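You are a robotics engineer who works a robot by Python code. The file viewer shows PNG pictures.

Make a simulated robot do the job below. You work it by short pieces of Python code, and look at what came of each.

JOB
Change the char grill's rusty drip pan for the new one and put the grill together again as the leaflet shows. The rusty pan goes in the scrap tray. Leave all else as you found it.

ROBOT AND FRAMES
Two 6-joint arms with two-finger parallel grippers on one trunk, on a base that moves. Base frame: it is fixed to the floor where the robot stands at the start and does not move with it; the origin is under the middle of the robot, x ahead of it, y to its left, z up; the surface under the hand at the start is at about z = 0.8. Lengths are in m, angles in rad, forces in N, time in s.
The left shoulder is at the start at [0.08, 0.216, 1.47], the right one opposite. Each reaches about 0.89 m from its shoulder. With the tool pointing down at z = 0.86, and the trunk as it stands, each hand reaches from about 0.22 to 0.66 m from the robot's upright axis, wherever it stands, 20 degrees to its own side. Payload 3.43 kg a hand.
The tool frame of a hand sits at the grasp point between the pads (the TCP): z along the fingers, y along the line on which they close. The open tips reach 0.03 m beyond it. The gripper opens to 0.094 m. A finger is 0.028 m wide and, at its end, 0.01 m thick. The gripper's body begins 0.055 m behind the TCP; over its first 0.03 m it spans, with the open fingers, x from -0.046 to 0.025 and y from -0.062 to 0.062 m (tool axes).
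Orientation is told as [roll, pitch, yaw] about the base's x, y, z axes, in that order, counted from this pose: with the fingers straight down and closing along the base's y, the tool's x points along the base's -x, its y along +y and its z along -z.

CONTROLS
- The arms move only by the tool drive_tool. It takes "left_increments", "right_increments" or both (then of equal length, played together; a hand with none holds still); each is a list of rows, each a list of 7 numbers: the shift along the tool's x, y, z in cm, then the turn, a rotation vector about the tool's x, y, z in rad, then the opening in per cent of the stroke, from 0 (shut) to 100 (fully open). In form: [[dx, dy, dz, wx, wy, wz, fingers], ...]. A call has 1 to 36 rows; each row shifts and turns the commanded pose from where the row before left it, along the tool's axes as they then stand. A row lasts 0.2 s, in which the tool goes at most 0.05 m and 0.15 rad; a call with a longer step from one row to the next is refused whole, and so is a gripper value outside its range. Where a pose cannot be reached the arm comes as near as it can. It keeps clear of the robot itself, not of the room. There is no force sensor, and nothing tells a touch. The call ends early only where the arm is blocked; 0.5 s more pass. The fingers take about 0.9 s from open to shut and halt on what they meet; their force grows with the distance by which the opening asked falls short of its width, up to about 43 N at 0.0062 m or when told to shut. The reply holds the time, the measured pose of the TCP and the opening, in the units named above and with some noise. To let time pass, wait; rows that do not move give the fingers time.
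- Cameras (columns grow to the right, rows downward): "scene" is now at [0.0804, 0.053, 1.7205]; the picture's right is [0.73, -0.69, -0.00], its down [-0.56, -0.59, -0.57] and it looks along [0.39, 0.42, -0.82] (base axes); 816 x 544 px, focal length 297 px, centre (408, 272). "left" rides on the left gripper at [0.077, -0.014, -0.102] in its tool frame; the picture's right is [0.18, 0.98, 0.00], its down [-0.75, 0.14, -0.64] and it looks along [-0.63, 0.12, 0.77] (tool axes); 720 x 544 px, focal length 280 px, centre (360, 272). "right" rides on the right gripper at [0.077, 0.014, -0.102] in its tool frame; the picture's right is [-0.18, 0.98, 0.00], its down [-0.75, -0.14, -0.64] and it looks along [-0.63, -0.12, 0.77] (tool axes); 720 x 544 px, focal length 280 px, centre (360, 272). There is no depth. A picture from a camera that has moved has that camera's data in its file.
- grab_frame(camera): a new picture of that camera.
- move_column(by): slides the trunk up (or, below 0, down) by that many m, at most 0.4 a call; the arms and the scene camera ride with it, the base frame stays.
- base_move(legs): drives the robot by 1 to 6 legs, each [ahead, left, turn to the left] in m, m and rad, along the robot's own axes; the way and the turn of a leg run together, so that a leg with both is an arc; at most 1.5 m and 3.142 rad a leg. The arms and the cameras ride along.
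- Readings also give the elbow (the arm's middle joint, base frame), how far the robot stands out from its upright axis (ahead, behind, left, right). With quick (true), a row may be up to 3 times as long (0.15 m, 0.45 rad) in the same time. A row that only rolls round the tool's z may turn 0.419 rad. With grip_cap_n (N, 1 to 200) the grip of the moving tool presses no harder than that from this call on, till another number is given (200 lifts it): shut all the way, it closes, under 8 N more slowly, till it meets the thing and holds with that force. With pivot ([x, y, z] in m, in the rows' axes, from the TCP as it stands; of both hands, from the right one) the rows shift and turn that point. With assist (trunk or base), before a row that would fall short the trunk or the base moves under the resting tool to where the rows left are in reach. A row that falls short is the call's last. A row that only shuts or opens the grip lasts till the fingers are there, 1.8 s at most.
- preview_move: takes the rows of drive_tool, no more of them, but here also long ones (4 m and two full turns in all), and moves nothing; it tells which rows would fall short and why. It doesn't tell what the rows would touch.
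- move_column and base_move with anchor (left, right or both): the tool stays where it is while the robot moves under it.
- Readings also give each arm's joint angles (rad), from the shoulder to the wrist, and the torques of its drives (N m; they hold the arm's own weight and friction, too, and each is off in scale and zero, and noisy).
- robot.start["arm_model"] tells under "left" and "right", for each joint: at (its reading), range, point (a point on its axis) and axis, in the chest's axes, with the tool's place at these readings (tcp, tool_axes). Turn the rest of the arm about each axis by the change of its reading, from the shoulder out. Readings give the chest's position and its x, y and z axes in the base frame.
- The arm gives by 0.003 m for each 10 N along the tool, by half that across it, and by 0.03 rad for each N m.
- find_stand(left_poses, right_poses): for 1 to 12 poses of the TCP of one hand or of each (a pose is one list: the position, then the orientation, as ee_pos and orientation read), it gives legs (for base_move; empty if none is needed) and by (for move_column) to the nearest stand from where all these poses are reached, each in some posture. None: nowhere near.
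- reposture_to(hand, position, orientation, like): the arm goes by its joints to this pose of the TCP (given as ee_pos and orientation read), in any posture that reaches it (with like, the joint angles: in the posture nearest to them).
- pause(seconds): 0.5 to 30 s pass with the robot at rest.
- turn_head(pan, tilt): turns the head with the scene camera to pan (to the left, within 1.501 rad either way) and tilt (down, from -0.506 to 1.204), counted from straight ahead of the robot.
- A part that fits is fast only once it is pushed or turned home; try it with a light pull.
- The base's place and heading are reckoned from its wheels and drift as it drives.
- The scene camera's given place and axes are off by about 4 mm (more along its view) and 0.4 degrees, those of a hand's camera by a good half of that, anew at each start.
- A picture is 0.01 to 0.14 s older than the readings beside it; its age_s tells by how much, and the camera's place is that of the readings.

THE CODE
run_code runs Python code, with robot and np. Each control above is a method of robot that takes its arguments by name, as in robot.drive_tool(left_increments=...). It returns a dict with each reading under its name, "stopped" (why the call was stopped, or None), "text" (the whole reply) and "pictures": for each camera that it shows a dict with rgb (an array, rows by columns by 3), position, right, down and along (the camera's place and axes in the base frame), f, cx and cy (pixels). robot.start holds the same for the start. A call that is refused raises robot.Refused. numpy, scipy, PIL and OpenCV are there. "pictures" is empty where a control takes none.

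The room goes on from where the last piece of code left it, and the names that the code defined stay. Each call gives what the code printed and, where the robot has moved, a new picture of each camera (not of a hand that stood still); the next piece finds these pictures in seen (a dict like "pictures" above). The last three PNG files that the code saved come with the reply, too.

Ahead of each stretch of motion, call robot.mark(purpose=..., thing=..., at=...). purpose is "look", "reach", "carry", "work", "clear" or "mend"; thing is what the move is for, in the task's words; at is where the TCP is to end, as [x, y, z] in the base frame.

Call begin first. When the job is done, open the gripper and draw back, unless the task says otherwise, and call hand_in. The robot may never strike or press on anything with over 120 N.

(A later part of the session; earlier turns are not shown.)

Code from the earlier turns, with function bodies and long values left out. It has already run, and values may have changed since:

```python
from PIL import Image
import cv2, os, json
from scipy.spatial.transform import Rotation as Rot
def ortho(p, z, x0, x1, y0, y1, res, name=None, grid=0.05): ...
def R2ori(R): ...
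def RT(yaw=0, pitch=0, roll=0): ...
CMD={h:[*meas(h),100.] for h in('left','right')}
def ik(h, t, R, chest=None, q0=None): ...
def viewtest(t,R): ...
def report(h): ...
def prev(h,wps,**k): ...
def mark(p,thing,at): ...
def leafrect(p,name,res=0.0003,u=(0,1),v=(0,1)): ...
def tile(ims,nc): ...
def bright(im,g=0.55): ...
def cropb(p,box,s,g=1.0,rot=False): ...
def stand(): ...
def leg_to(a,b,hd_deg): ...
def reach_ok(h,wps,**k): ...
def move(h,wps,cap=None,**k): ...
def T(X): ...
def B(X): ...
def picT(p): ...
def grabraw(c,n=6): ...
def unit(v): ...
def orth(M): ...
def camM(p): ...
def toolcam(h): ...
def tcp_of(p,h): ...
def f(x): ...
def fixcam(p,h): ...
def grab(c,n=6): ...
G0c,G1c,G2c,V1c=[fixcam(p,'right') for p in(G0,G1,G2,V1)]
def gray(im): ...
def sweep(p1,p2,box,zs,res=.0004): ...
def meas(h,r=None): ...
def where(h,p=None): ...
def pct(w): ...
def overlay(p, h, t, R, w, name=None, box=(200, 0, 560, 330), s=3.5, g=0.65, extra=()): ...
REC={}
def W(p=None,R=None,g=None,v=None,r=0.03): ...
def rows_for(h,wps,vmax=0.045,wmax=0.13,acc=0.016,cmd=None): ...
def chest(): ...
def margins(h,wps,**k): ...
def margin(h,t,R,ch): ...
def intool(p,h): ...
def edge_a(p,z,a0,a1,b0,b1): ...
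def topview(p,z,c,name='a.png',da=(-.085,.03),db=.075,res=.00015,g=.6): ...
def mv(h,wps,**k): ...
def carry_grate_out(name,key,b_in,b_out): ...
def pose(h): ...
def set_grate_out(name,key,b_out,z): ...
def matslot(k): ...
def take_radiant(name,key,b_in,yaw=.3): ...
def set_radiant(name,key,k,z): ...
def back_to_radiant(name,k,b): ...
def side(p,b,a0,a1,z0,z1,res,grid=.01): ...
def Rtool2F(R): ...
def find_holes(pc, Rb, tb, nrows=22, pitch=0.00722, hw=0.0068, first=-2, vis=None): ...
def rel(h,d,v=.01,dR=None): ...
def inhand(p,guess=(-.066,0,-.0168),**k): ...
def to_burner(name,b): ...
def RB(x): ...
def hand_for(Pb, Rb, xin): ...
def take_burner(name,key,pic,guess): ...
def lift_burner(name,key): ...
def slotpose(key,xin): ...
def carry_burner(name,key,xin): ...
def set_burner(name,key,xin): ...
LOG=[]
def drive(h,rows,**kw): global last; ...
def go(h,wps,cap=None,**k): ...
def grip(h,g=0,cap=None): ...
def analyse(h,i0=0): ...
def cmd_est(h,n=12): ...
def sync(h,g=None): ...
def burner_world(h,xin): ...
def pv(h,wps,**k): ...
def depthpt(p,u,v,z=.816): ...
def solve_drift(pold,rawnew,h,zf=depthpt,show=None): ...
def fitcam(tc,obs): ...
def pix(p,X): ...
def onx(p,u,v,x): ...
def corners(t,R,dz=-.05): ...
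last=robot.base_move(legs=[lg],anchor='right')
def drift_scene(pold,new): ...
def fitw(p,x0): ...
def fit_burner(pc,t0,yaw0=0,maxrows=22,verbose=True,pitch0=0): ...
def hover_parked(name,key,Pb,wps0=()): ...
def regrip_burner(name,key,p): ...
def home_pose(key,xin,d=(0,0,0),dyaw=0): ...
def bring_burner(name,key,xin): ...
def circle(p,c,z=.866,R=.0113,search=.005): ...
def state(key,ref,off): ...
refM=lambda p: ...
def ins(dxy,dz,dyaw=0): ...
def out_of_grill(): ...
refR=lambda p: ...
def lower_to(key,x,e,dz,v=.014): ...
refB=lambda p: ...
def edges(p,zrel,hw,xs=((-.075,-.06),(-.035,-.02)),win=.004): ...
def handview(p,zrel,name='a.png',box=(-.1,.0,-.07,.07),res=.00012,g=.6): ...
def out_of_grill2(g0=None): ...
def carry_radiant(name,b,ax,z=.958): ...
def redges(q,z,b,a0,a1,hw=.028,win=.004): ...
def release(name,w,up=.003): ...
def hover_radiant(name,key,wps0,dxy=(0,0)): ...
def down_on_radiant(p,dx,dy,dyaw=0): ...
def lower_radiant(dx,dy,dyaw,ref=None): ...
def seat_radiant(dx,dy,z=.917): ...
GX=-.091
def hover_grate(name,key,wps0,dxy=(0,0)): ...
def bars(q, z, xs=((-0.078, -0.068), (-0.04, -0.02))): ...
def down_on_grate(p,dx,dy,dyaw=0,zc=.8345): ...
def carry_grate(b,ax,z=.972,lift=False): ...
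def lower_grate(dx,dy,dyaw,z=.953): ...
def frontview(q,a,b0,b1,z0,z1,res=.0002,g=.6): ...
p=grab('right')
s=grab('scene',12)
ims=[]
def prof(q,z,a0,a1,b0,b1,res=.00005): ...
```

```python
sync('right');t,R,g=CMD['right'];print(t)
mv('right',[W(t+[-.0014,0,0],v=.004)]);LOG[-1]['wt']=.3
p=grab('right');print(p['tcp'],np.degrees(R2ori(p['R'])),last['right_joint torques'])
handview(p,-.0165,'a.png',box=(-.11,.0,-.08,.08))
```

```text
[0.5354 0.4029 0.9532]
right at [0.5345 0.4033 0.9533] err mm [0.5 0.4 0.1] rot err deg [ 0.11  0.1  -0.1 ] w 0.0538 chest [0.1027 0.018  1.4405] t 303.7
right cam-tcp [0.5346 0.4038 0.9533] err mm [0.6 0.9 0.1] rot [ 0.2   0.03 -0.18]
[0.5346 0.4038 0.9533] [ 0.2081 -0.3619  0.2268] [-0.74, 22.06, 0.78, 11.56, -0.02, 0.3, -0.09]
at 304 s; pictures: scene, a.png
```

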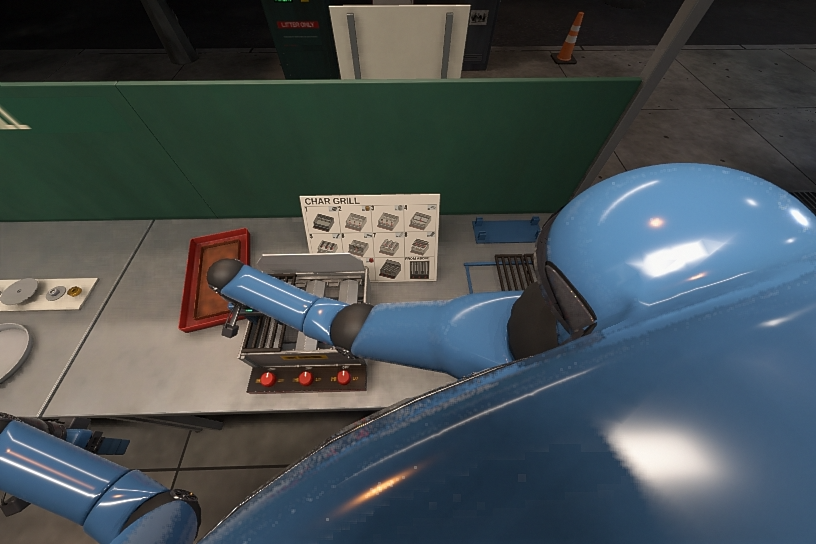

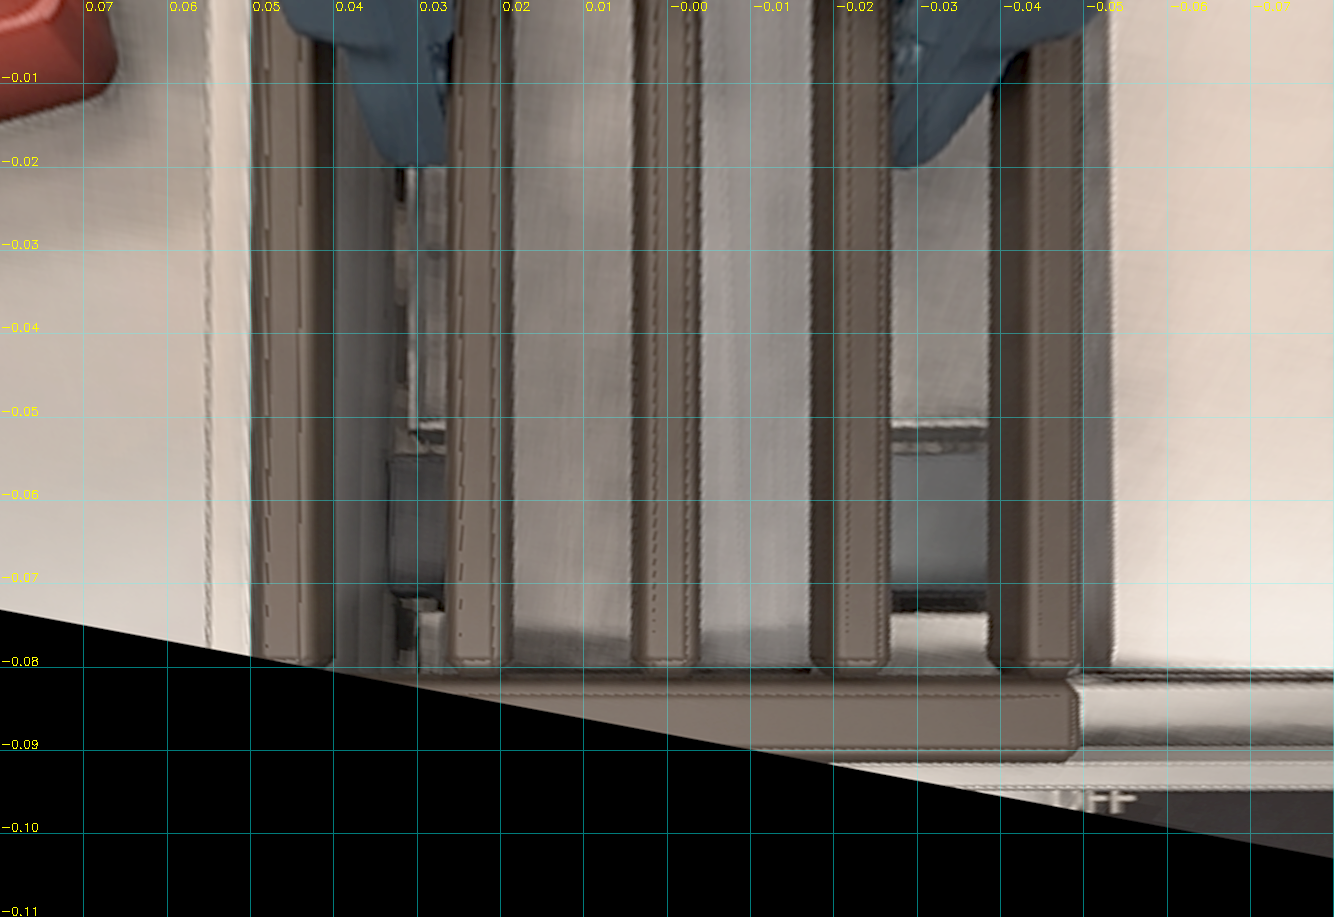

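```python
sync('right');t,R,g=CMD['right'];print(t)
R1=Rot.from_euler('y',np.radians(.6)).as_matrix()@R
mv('right',[W([t[0]+.0005,t[1],.939],R1,v=.01)]);LOG[-1]['wt']=.1
p=grab('right');print(p['tcp'],np.degrees(R2ori(p['R'])),last['right_joint torques']);REC['g3r_in']=p
handview(p,-.0165,'a.png',box=(-.11,.0,-.08,.08))
s=grab('scene',12);Image.fromarray(cv2.resize(bright(s['rgb'][245:375,225:385],.8),None,fx=7,fy=7,interpolation=cv2.INTER_CUBIC)).save('b.png')
```

```text
[0.5342 0.403  0.9533]
right at [0.5348 0.4024 0.9426] err mm [ 0.1 -0.6  3.6] rot err deg [ 0.09  0.01 -0.03] w 0.0538 chest [0.1026 0.0176 1.4407] t 304.4
right cam-tcp [0.535  0.4014 0.9418] err mm [ 0.4 -1.6  2.8] rot [-0.04  0.03 -0.06]
[0.535  0.4014 0.9418] [-0.0202  0.2569  0.3409] [-0.43, 20.66, 0.42, 9.55, 0.03, 0.06, 0.04]
at 304 s; pictures: scene, right, a.png, b.png
```

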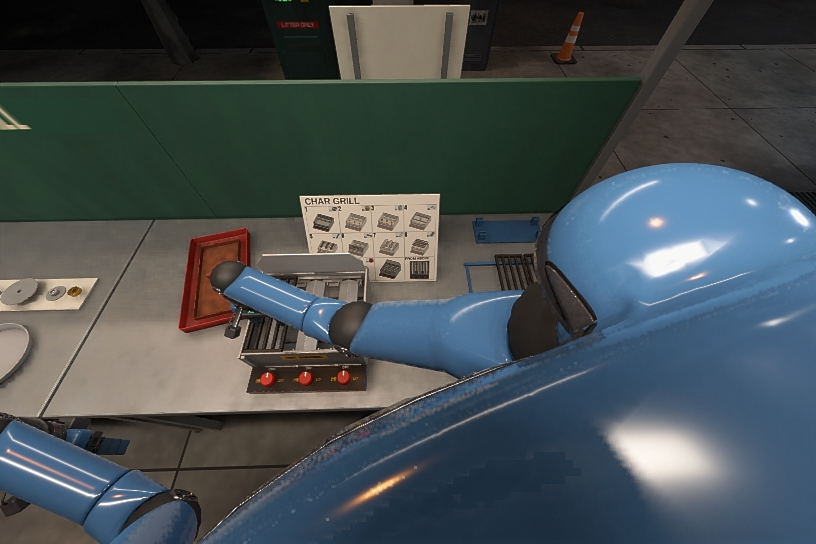

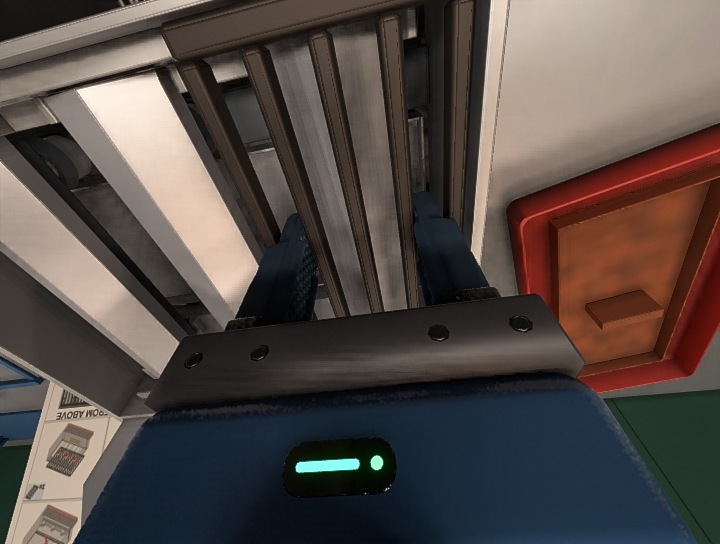

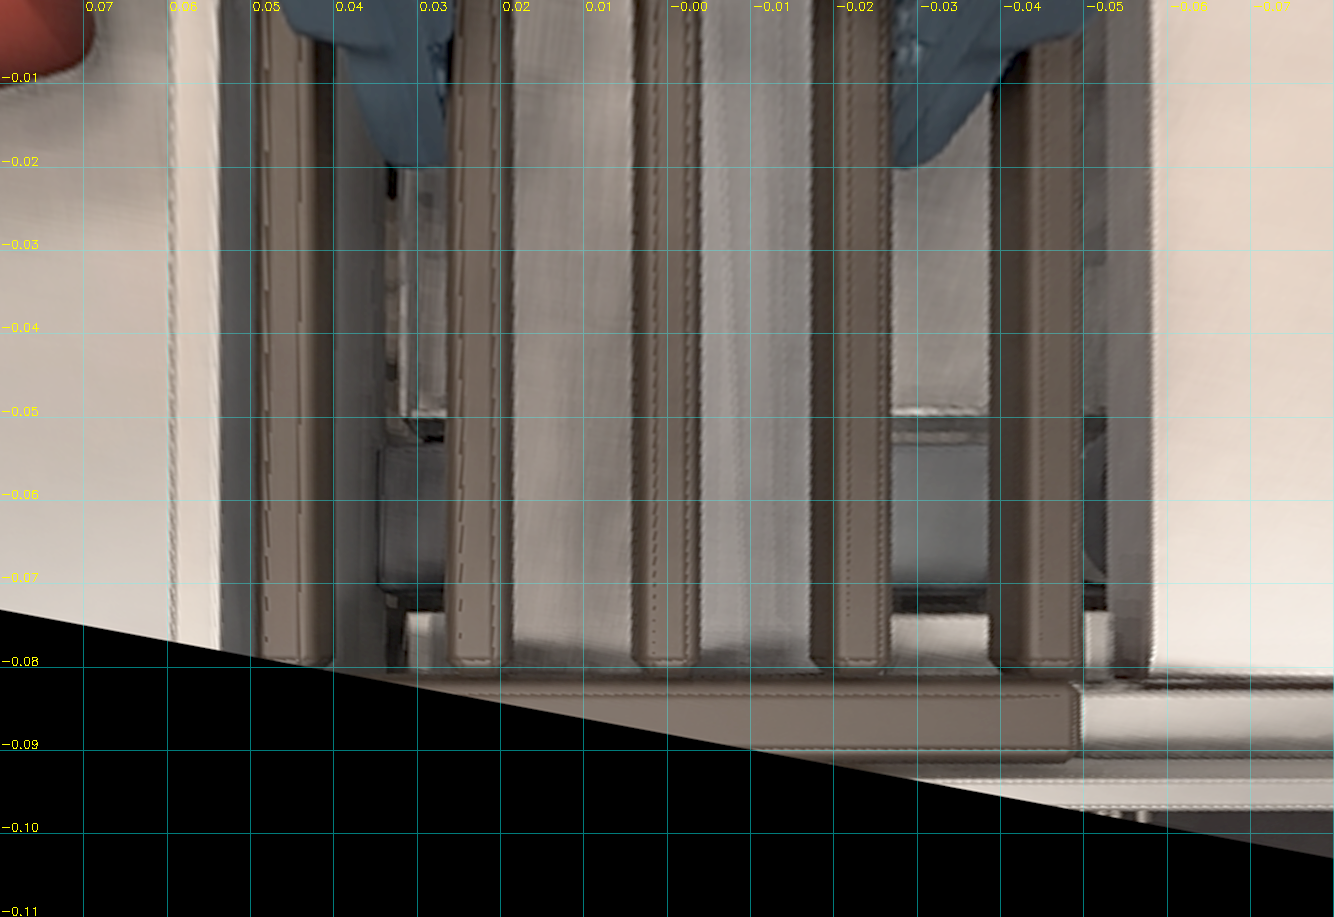

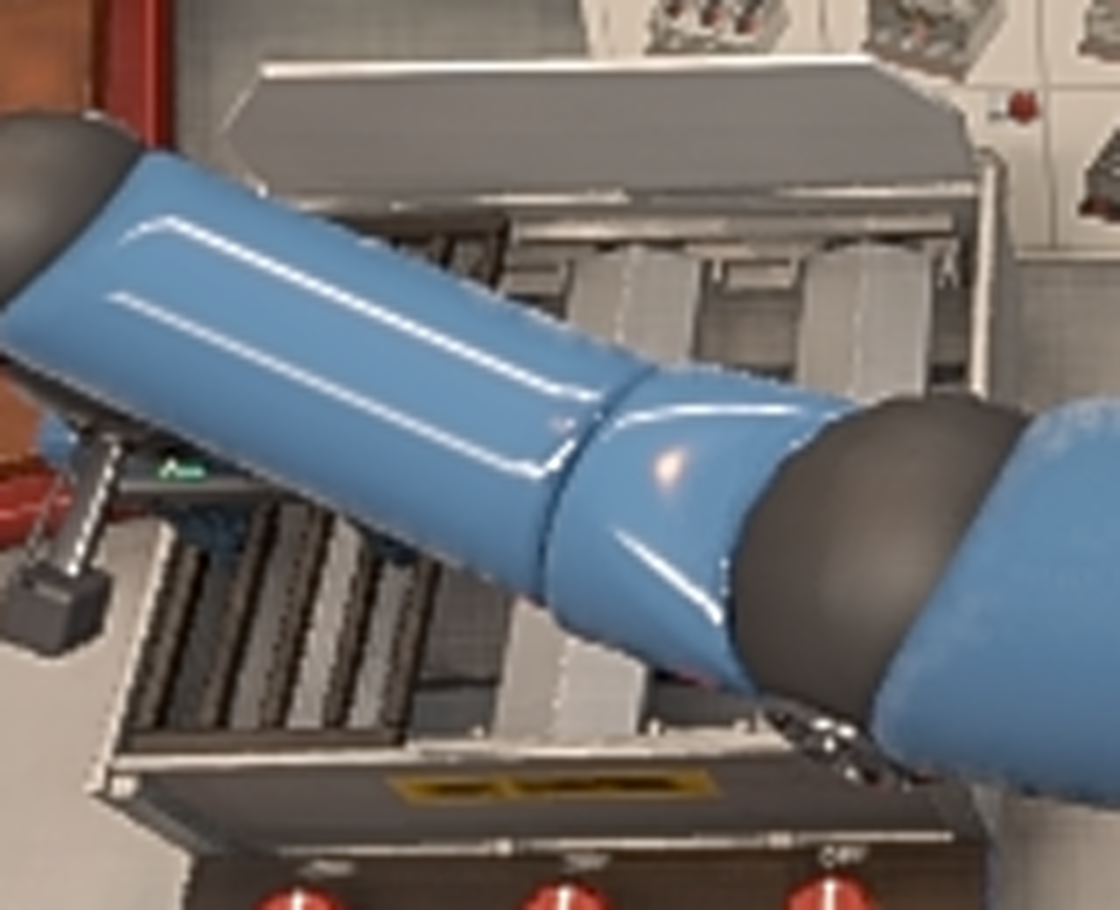

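```python
ims=[handview(p,-.0165,None,box=(-.08,-.05,-.08,.08)),handview(REC['g3_in'],-.0150,None,box=(-.08,-.05,-.08,.08)),handview(REC['g2_in'],-.017,None,box=(-.08,-.05,-.08,.08)),handview(REC['g1_in'],-.015,None,box=(-.08,-.05,-.08,.08))]
Image.fromarray(np.vstack(ims)).save('a.png')
```

```text
at 304 s; pictures: a.png
```

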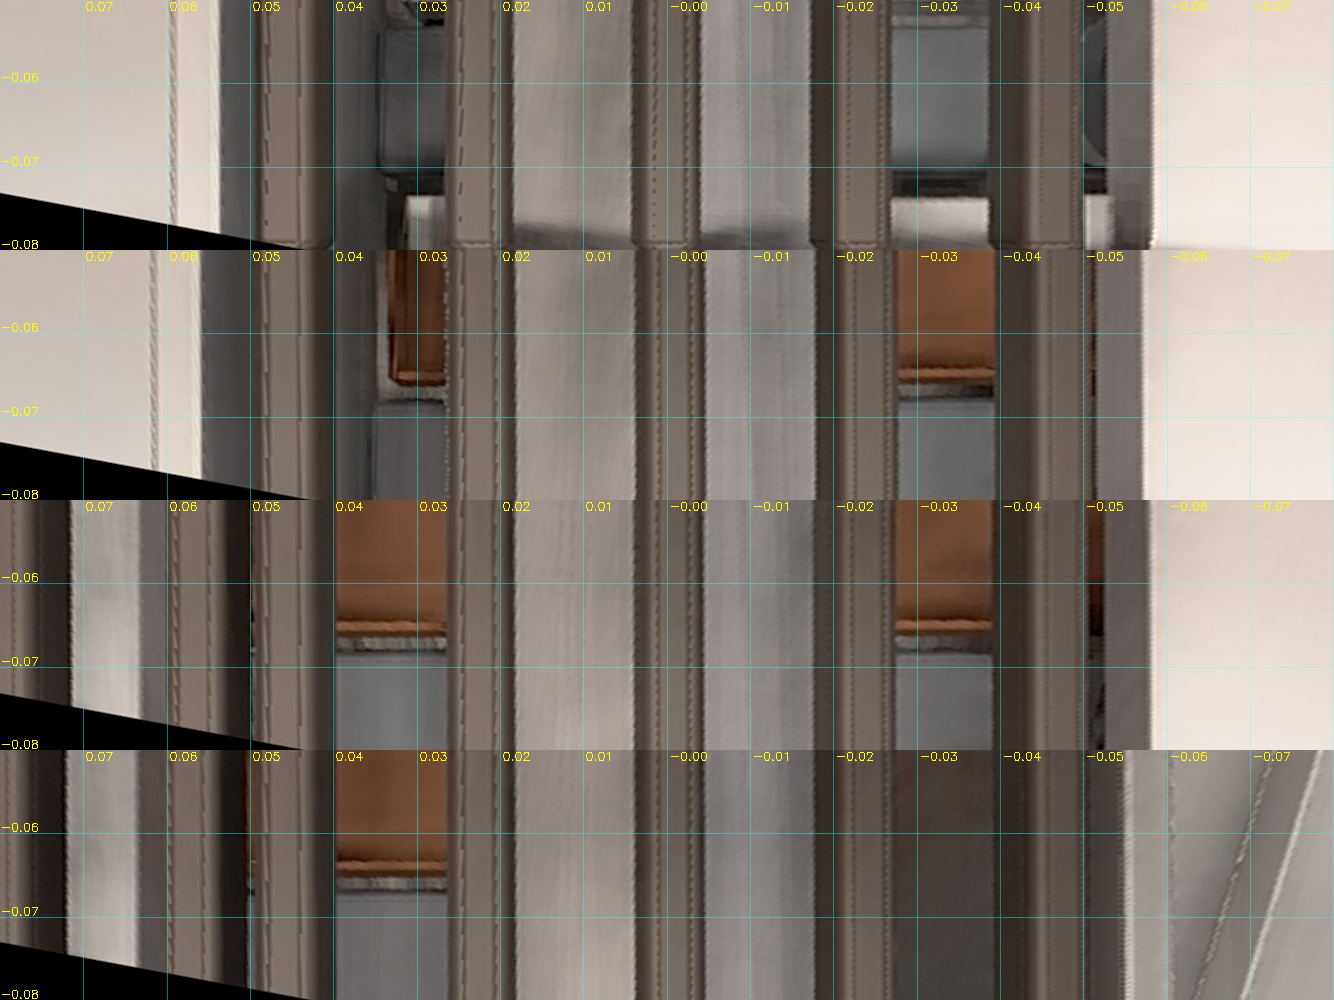

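```python
p=release('left grate',.0585,up=.002);REC['g3_home']=p
print(p['tcp']);bars(p,.9253-p['tcp'][2]);handview(p,.9253-p['tcp'][2],'b.png',box=(-.11,.0,-.08,.08))
sync('right');t=CMD['right'][0]
def hover_grate(name,key,wps0,dxy=(0,0)):
    t0=REC[key+'_out']['tcp'];tg=np.array([.5900-GX+dxy[0],t0[1]+dxy[1],.834]);mark('reach',name,tg)
    wps=[*wps0,W([.60,-.14,.95],RT(0,1,1),r=.06),W([tg[0],tg[1],.895],RT(0),r=.025),W([tg[0],tg[1],.860],v=.03)]
    margins('right',wps);mv('right',wps);return grab('right')
p=hover_grate('middle grate','g2',[W([t[0],t[1],.964],v=.05,r=.002),W([t[0],t[1],.986],v=.08,r=.018),W([.556,.09,.984],RT(0,4,5),r=.04)],dxy=(0,-.0015))
print(p['tcp'],np.degrees(R2ori(p['R'])))
z=.818-p['tcp'][2];bars(p,z);handview(p,z,'a.png',box=(-.11,.02,-.08,.07))
```

```text
right at [0.5332 0.4034 0.9422] err mm [-1.5  0.4  1.1] rot err deg [ 0.07  0.02 -0.03] w 0.0586 chest [0.1019 0.0173 1.4406] t 306.0
[0.5336 0.4037 0.9412]
edges [[0.0254, 0.0254], [-0.027, -0.0272]] width [0.0524 0.0526] y at tcp -0.0009 yaw -0.13
stretch 0.04 wrist [0.4  0.33 0.28 0.24 0.19 0.14 0.1  0.08 0.07 0.07 0.07 0.07 0.08 0.08 0.08 0.09 0.11 0.15 0.19 0.23 0.28 0.33 0.41 0.44]
right at [ 0.68   -0.348   0.8609] err mm [-1.   0.9  0.9] rot err deg [0.11 0.06 0.03] w 0.0586 chest [0.1024 0.0158 1.4413] t 311.2
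right cam-tcp [ 0.6797 -0.3491  0.8608] err mm [-1.3 -0.2  0.8] rot [ 0.07 -0.02 -0.1 ]
[ 0.6797 -0.3491  0.8608] [ 0.0742 -0.0189 -0.0979]
edges [[0.0264, 0.0264], [-0.0272, -0.0272]] width [0.0536 0.0536] y at tcp -0.0003 yaw 0.00
at 311 s; pictures: scene, right, b.png, a.png
```

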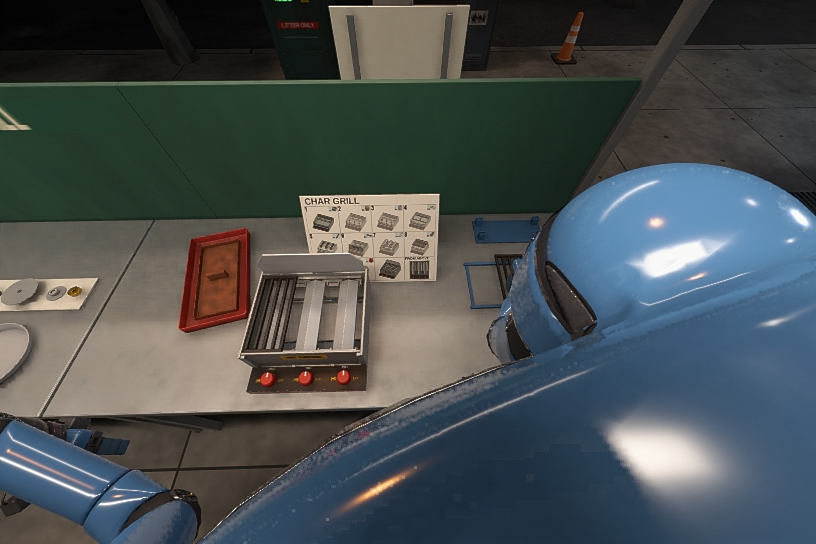

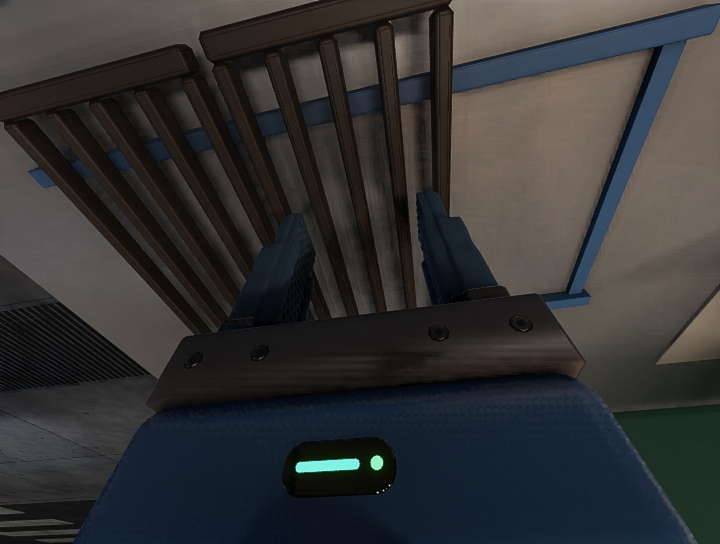

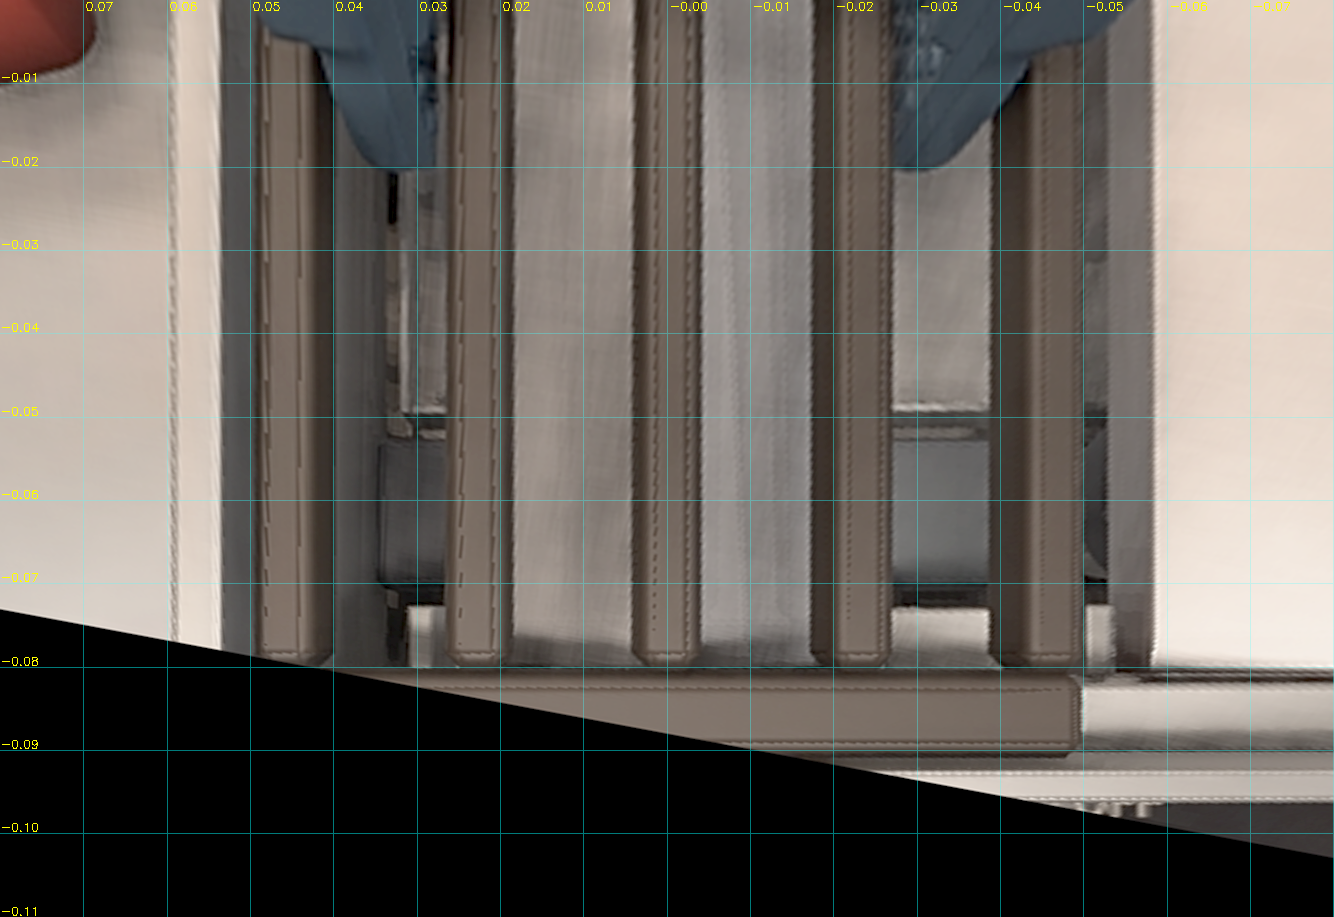

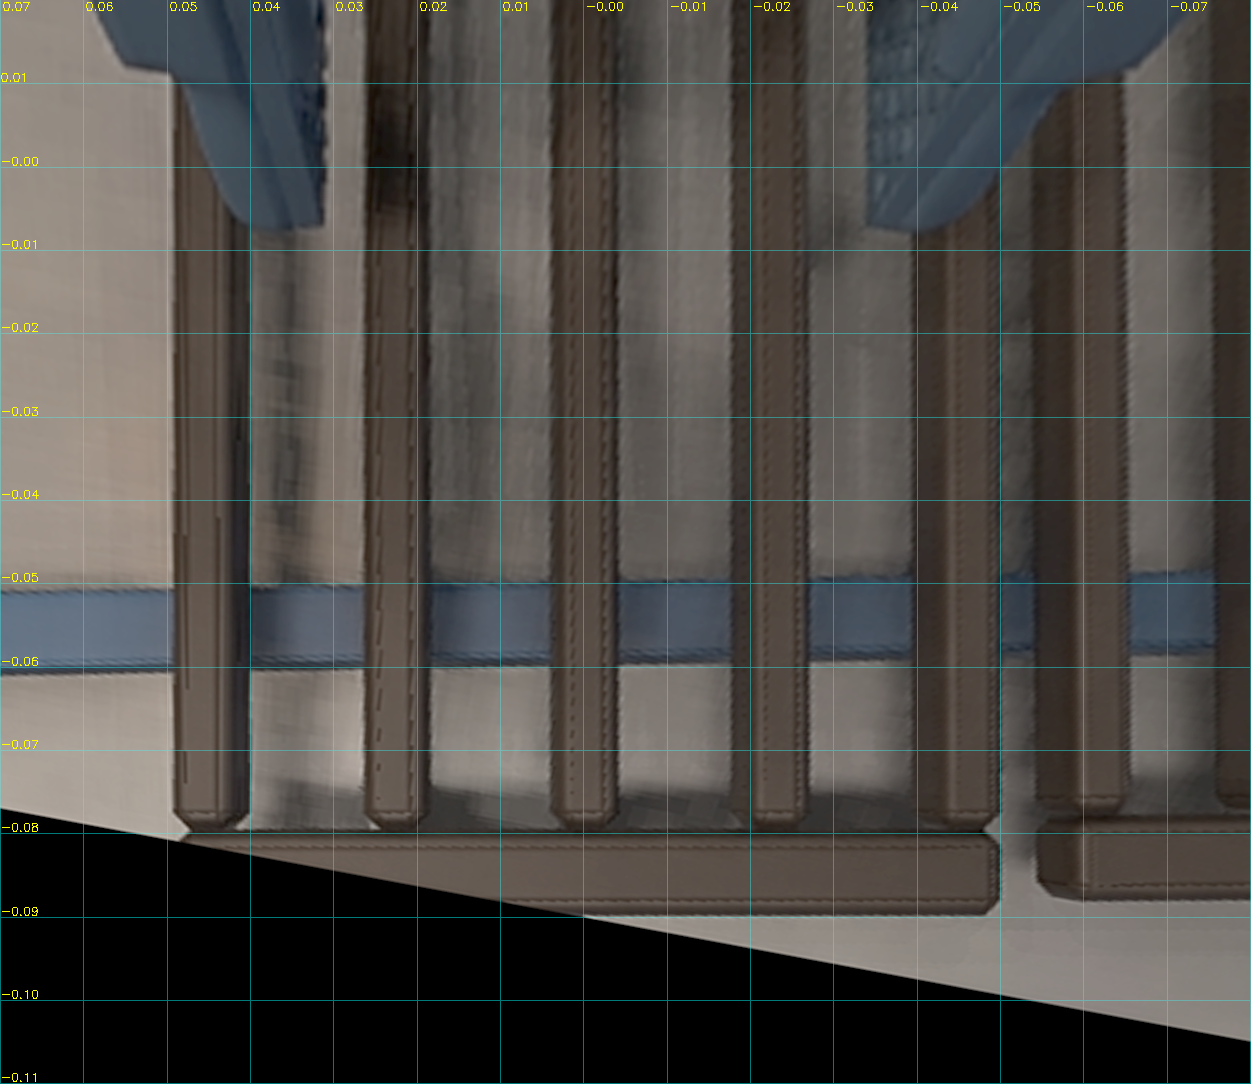

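```python
p=down_on_grate(p,.0012,0,.05);REC['g2r_grip']=p
```

```text
right at [ 0.6799 -0.3476  0.8346] err mm [-0.9  1.6  0.1] rot err deg [0.11 0.06 0.08] w 0.0586 chest [0.1023 0.0159 1.4413] t 312.1
right cam-tcp [ 0.6808 -0.3483  0.8354] err mm [-0.1  0.8  0.9] rot [ 0.05 -0.05 -0.09]
edges [[0.0258, 0.0258], [-0.0278, -0.0278]] width [0.0536 0.0536] y at tcp -0.0010 yaw 0.00
[ 0.6808 -0.3483  0.8354] [0.11, 10.8, 0.4, 8.45, 0.15, 0.14, -0.05]
right at [ 0.6799 -0.3478  0.8343] err mm [-1.   1.4 -0.2] rot err deg [0.   0.06 0.08] w 0.0535 chest [0.1022 0.0158 1.4413] t 313.2
edges [[0.0266, 0.0266], [-0.0272, -0.0272]] width [0.0537 0.0537] y at tcp -0.0003 yaw 0.00
[ 0.6808 -0.3485  0.8352] [ 0.0073 -0.0449 -0.1613]
at 313 s; pictures: scene, right, a.png
```

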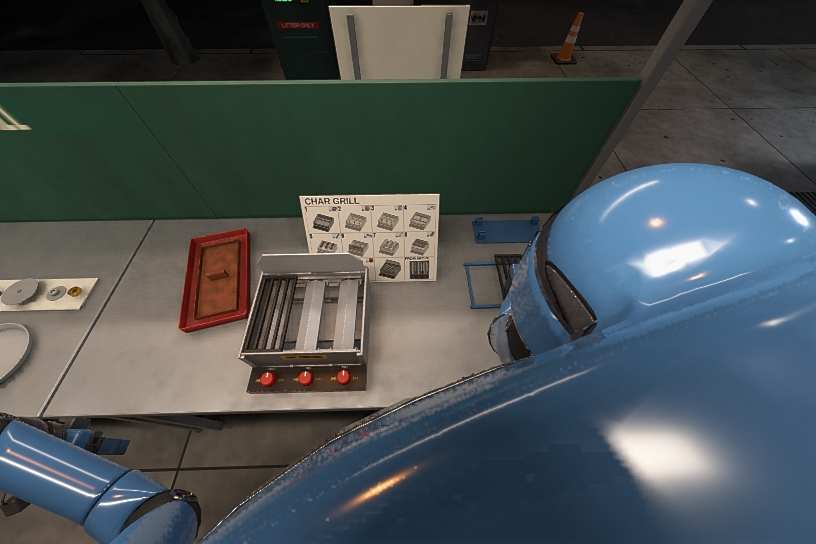

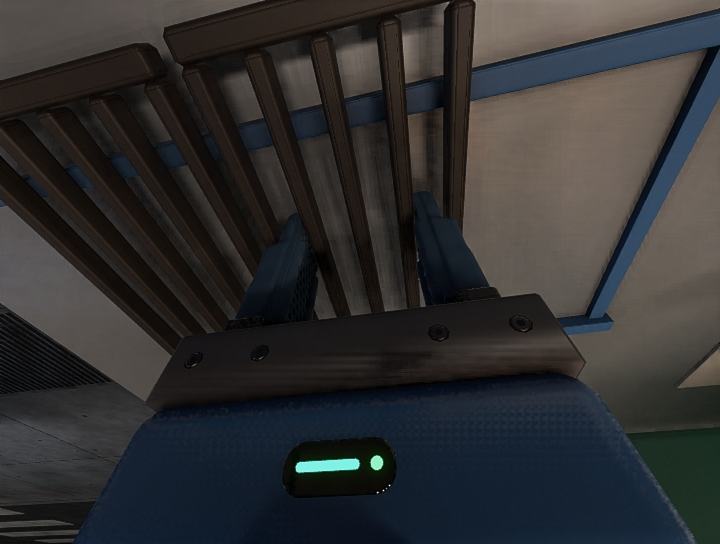

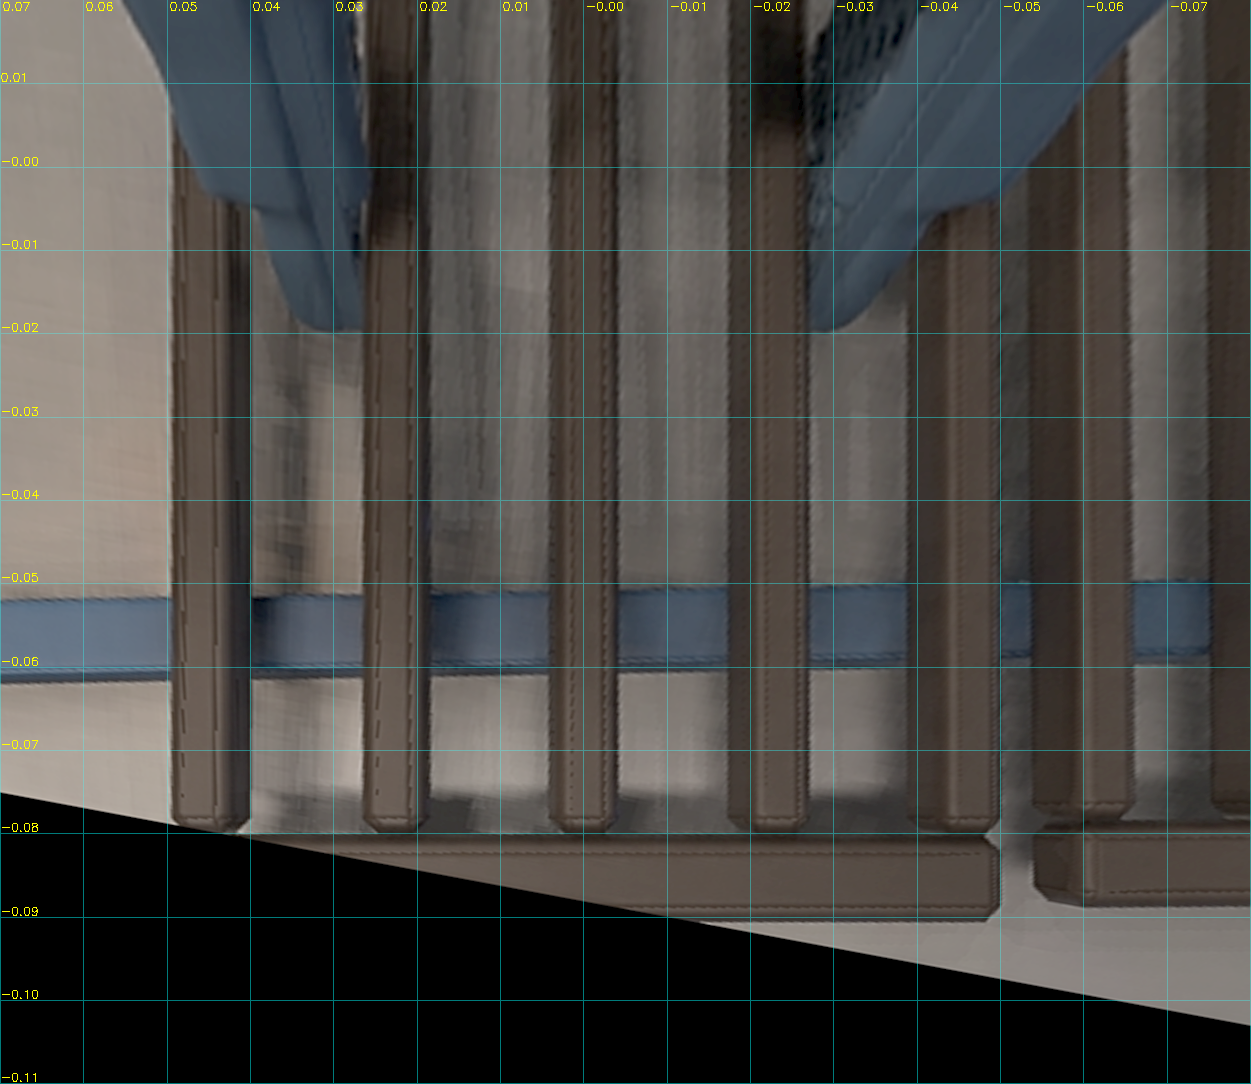

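```python
def carry_grate(name,b,ax,z=.968):
    sync('right');t=CMD['right'][0];mark('carry',name,[ax,b,.942])
    return [W([t[0],t[1],.885],v=.06,r=.02),W([.60,-.15,.952],RT(0,1,1),r=.06),W([ax-.004,.055,.988],RT(0,1.5,8),r=.03),W([ax-.001,b,.985],RT(0.3,2,5 if b<.25 else 1.5),r=.012),W([ax,b,z],RT(.35,2.3),v=.025)]
wps=carry_grate('middle grate',.2995,.5345);margins('right',wps);mv('right',wps)
p=grab('right');print(p['tcp'],np.degrees(R2ori(p['R'])),last['right_joint torques']);REC['g2r_pre']=p
def gpts(p,xf,zt):
    f=lambda x,y,z:p['tcp']+p['R']@np.array([-x,y,-z])
    print('front bottom R',f(xf,-.0497,zt-.011).round(4),'front bottom L',f(xf,.0494,zt-.011).round(4),'far bottom L',f(xf+.237,.0494,zt-.011).round(4))
gpts(p,-.0905,-.0172)
topview(p,.931,p['tcp'],'a.png',da=(-.115,.02),db=.08)
topview(p,.924,p['tcp']+[0,.05,0],'b.png',da=(-.09,.06),db=.08)
```

```text
stretch 0.086 wrist [0.48 0.4  0.34 0.29 0.23 0.18 0.13 0.1  0.07 0.06 0.05 0.05 0.05 0.06 0.06 0.06 0.08 0.1  0.12 0.15 0.17]
right at [0.5367 0.3013 0.9672] err mm [ 2.2  1.8 -0.8] rot err deg [-0.29  0.52  0.13] w 0.0535 chest [0.1041 0.0172 1.4424] t 318.0
right cam-tcp [0.5371 0.3002 0.9673] err mm [ 2.6  0.7 -0.7] rot [-0.31  0.44  0.13]
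[0.5371 0.3002 0.9673] [-0.3108 -1.8597  0.4879] [-0.13, 16.75, 0.19, 11.68, -0.08, 0.28, -0.09]
front bottom R [0.448  0.2495 0.9365] front bottom L [0.4471 0.3486 0.9359] far bottom L [0.684  0.3507 0.9436]
at 318 s; pictures: scene, right, a.png, b.png
```

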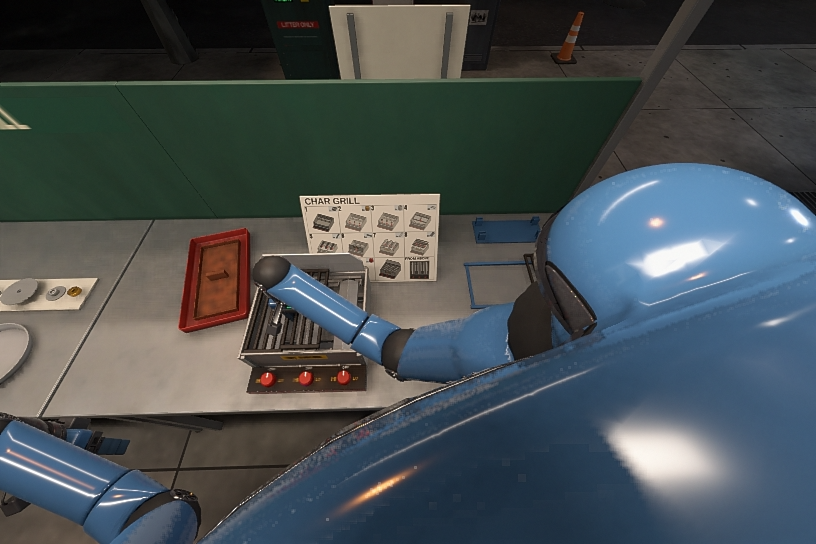

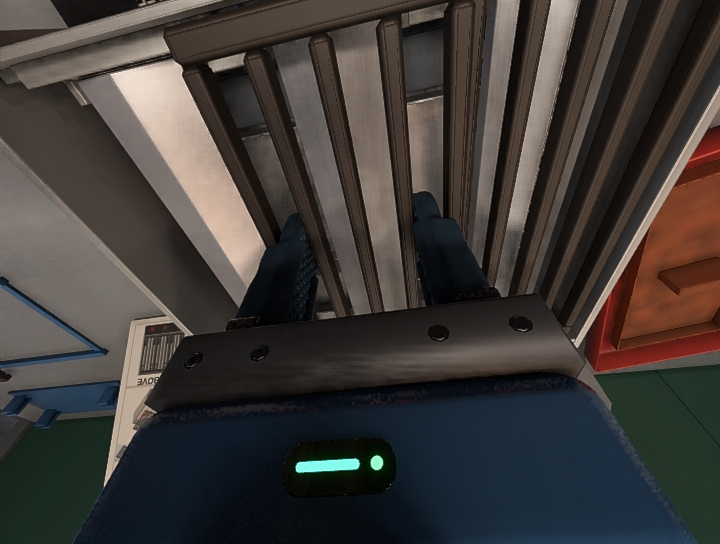

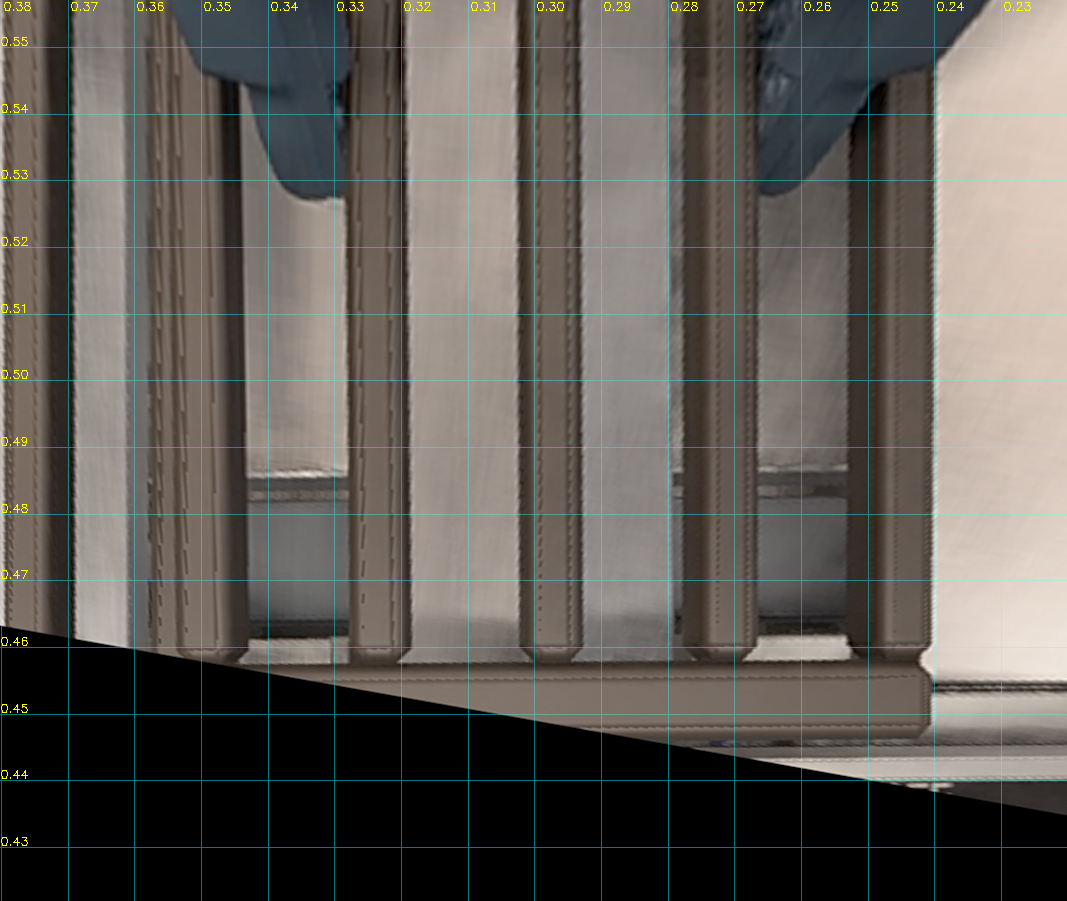

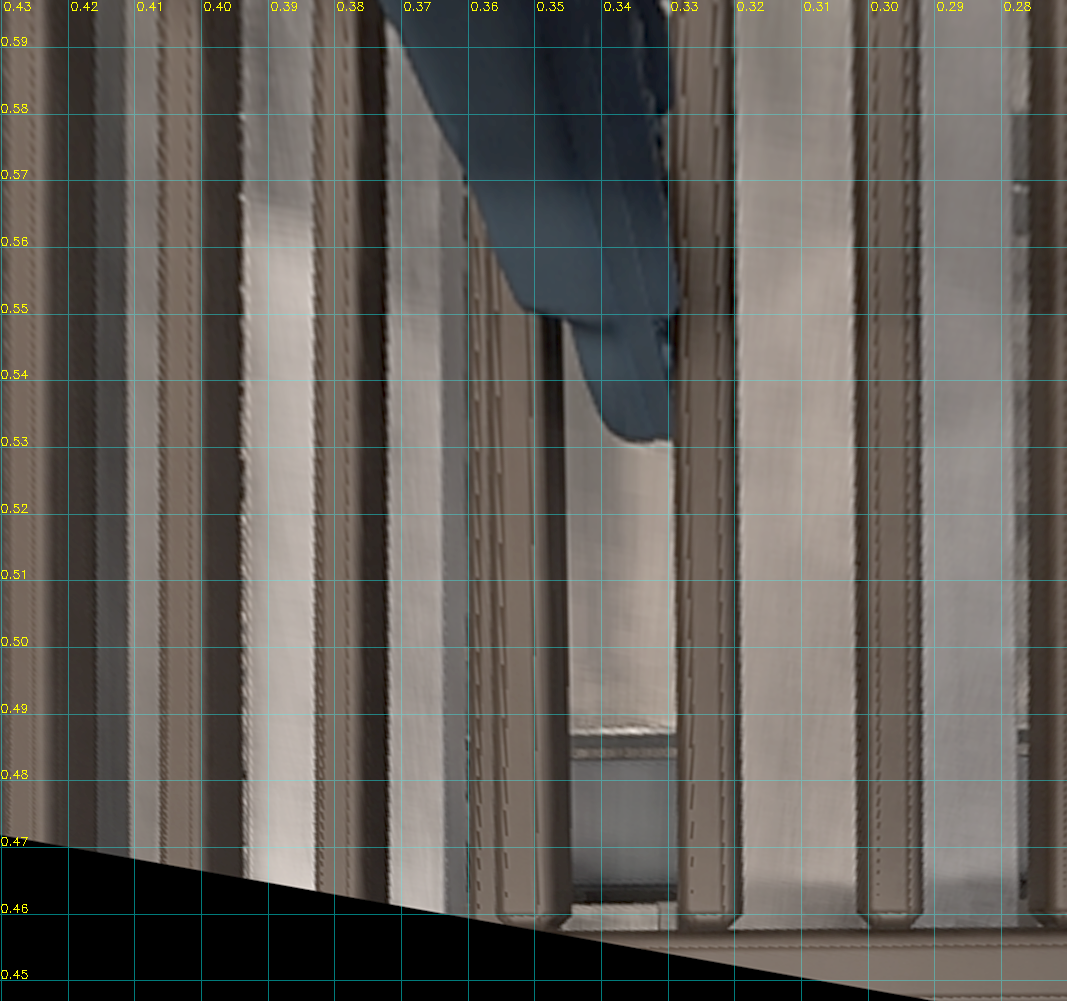

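```python
sync('right');t,R,g=CMD['right'];print(t)
mv('right',[W([t[0]-.0017,t[1]+.0003,.9595],v=.01)])
p=grab('right');print(p['tcp'],np.degrees(R2ori(p['R'])),last['right_joint torques'])
gpts(p,-.0905,-.0172)
topview(p,.931,p['tcp'],'a.png',da=(-.115,.0),db=.08)
```

```text
[0.5349 0.3    0.9677]
right at [0.5328 0.3006 0.9584] err mm [-0.3  0.3 -1.1] rot err deg [-0.13  0.07  0.15] w 0.0535 chest [0.104  0.0171 1.4424] t 319.5
right cam-tcp [0.533  0.3007 0.9603] err mm [-0.1  0.5  0.8] rot [-0.04 -0.09  0.07]
[0.533  0.3007 0.9603] [-0.0812 -2.3392  0.4105] [-0.19, 17.54, 0.34, 11.65, -0.21, 0.32, -0.03]
front bottom R [0.4441 0.2503 0.9285] front bottom L [0.4434 0.3494 0.9284] far bottom L [0.6802 0.3511 0.9381]
at 320 s; pictures: scene, right, a.png
```

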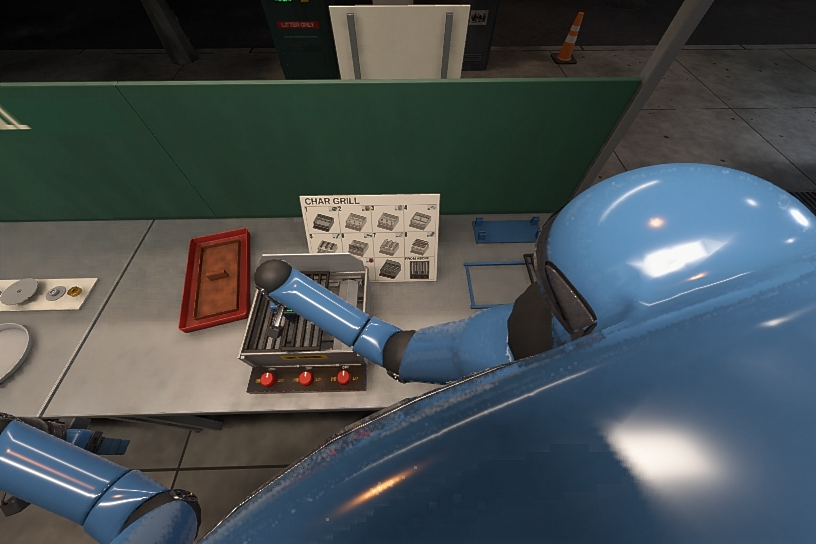

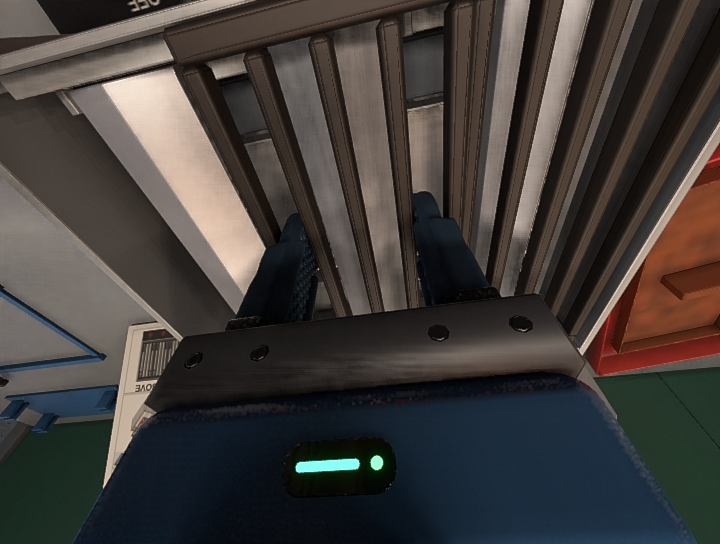

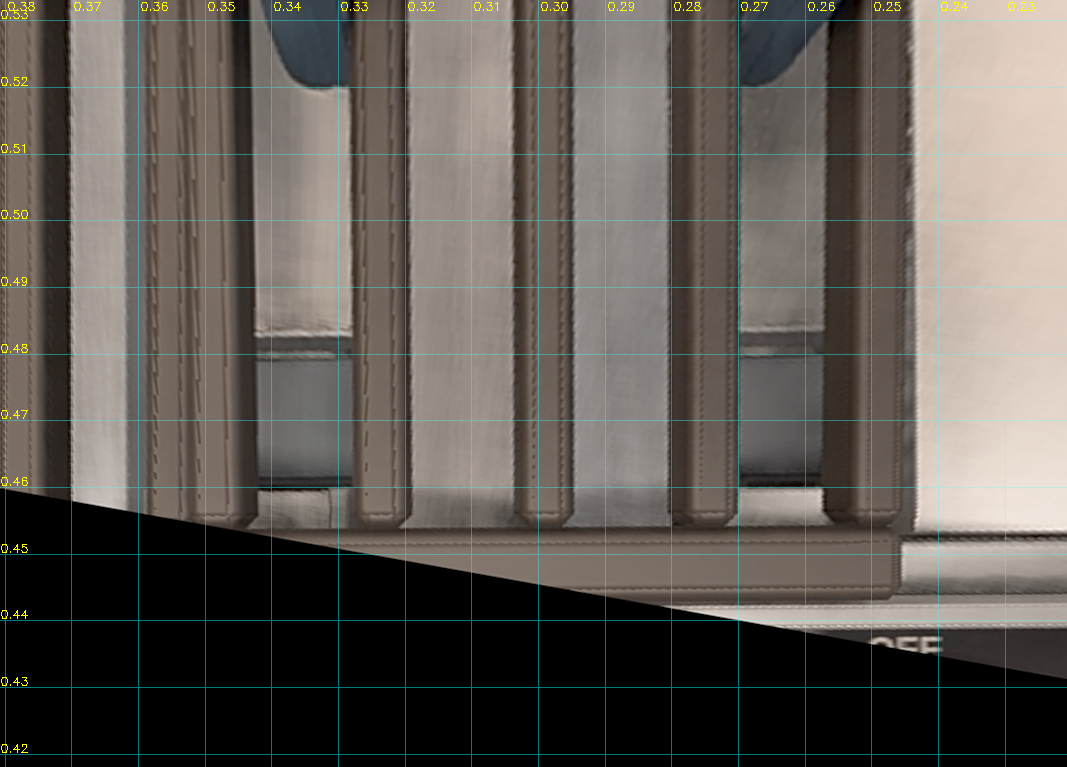

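```python
def seat_grate(dx,dy,z=.940):
    sync('right');t,R,g=CMD['right'];print(t)
    mv('right',[W([t[0]+dx,t[1],t[2]-.005],RT(.33,.3),v=.008,r=.001),W([t[0]+dx+.0003,t[1]+dy,z],RT(.33,0),v=.012)]);LOG[-1]['wt']=.1
    p=grab('right');print(p['tcp'],np.degrees(R2ori(p['R'])),last['right_joint torques'])
    handview(p,.9253-p['tcp'][2],'a.png',box=(-.11,.0,-.08,.08));return p
p=seat_grate(-.0003,.0006);REC['g2r_in']=p
s=grab('scene',12);Image.fromarray(cv2.resize(bright(s['rgb'][245:375,225:385],.8),None,fx=7,fy=7,interpolation=cv2.INTER_CUBIC)).save('b.png')
```

```text
[0.533  0.3004 0.9592]
right at [0.5344 0.3013 0.9433] err mm [1.4 0.3 3.3] rot err deg [-0.17 -0.34  0.1 ] w 0.0536 chest [0.1023 0.0165 1.441 ] t 320.5
right cam-tcp [0.5359 0.302  0.9423] err mm [2.9 1.  2.3] rot [-0.06 -0.36  0.11]
[0.5359 0.302  0.9423] [-0.0577 -0.3594  0.4359] [-0.46, 12.64, 0.3, 9.58, 0.37, 0.24, -0.1]
at 321 s; pictures: scene, right, a.png, b.png
```

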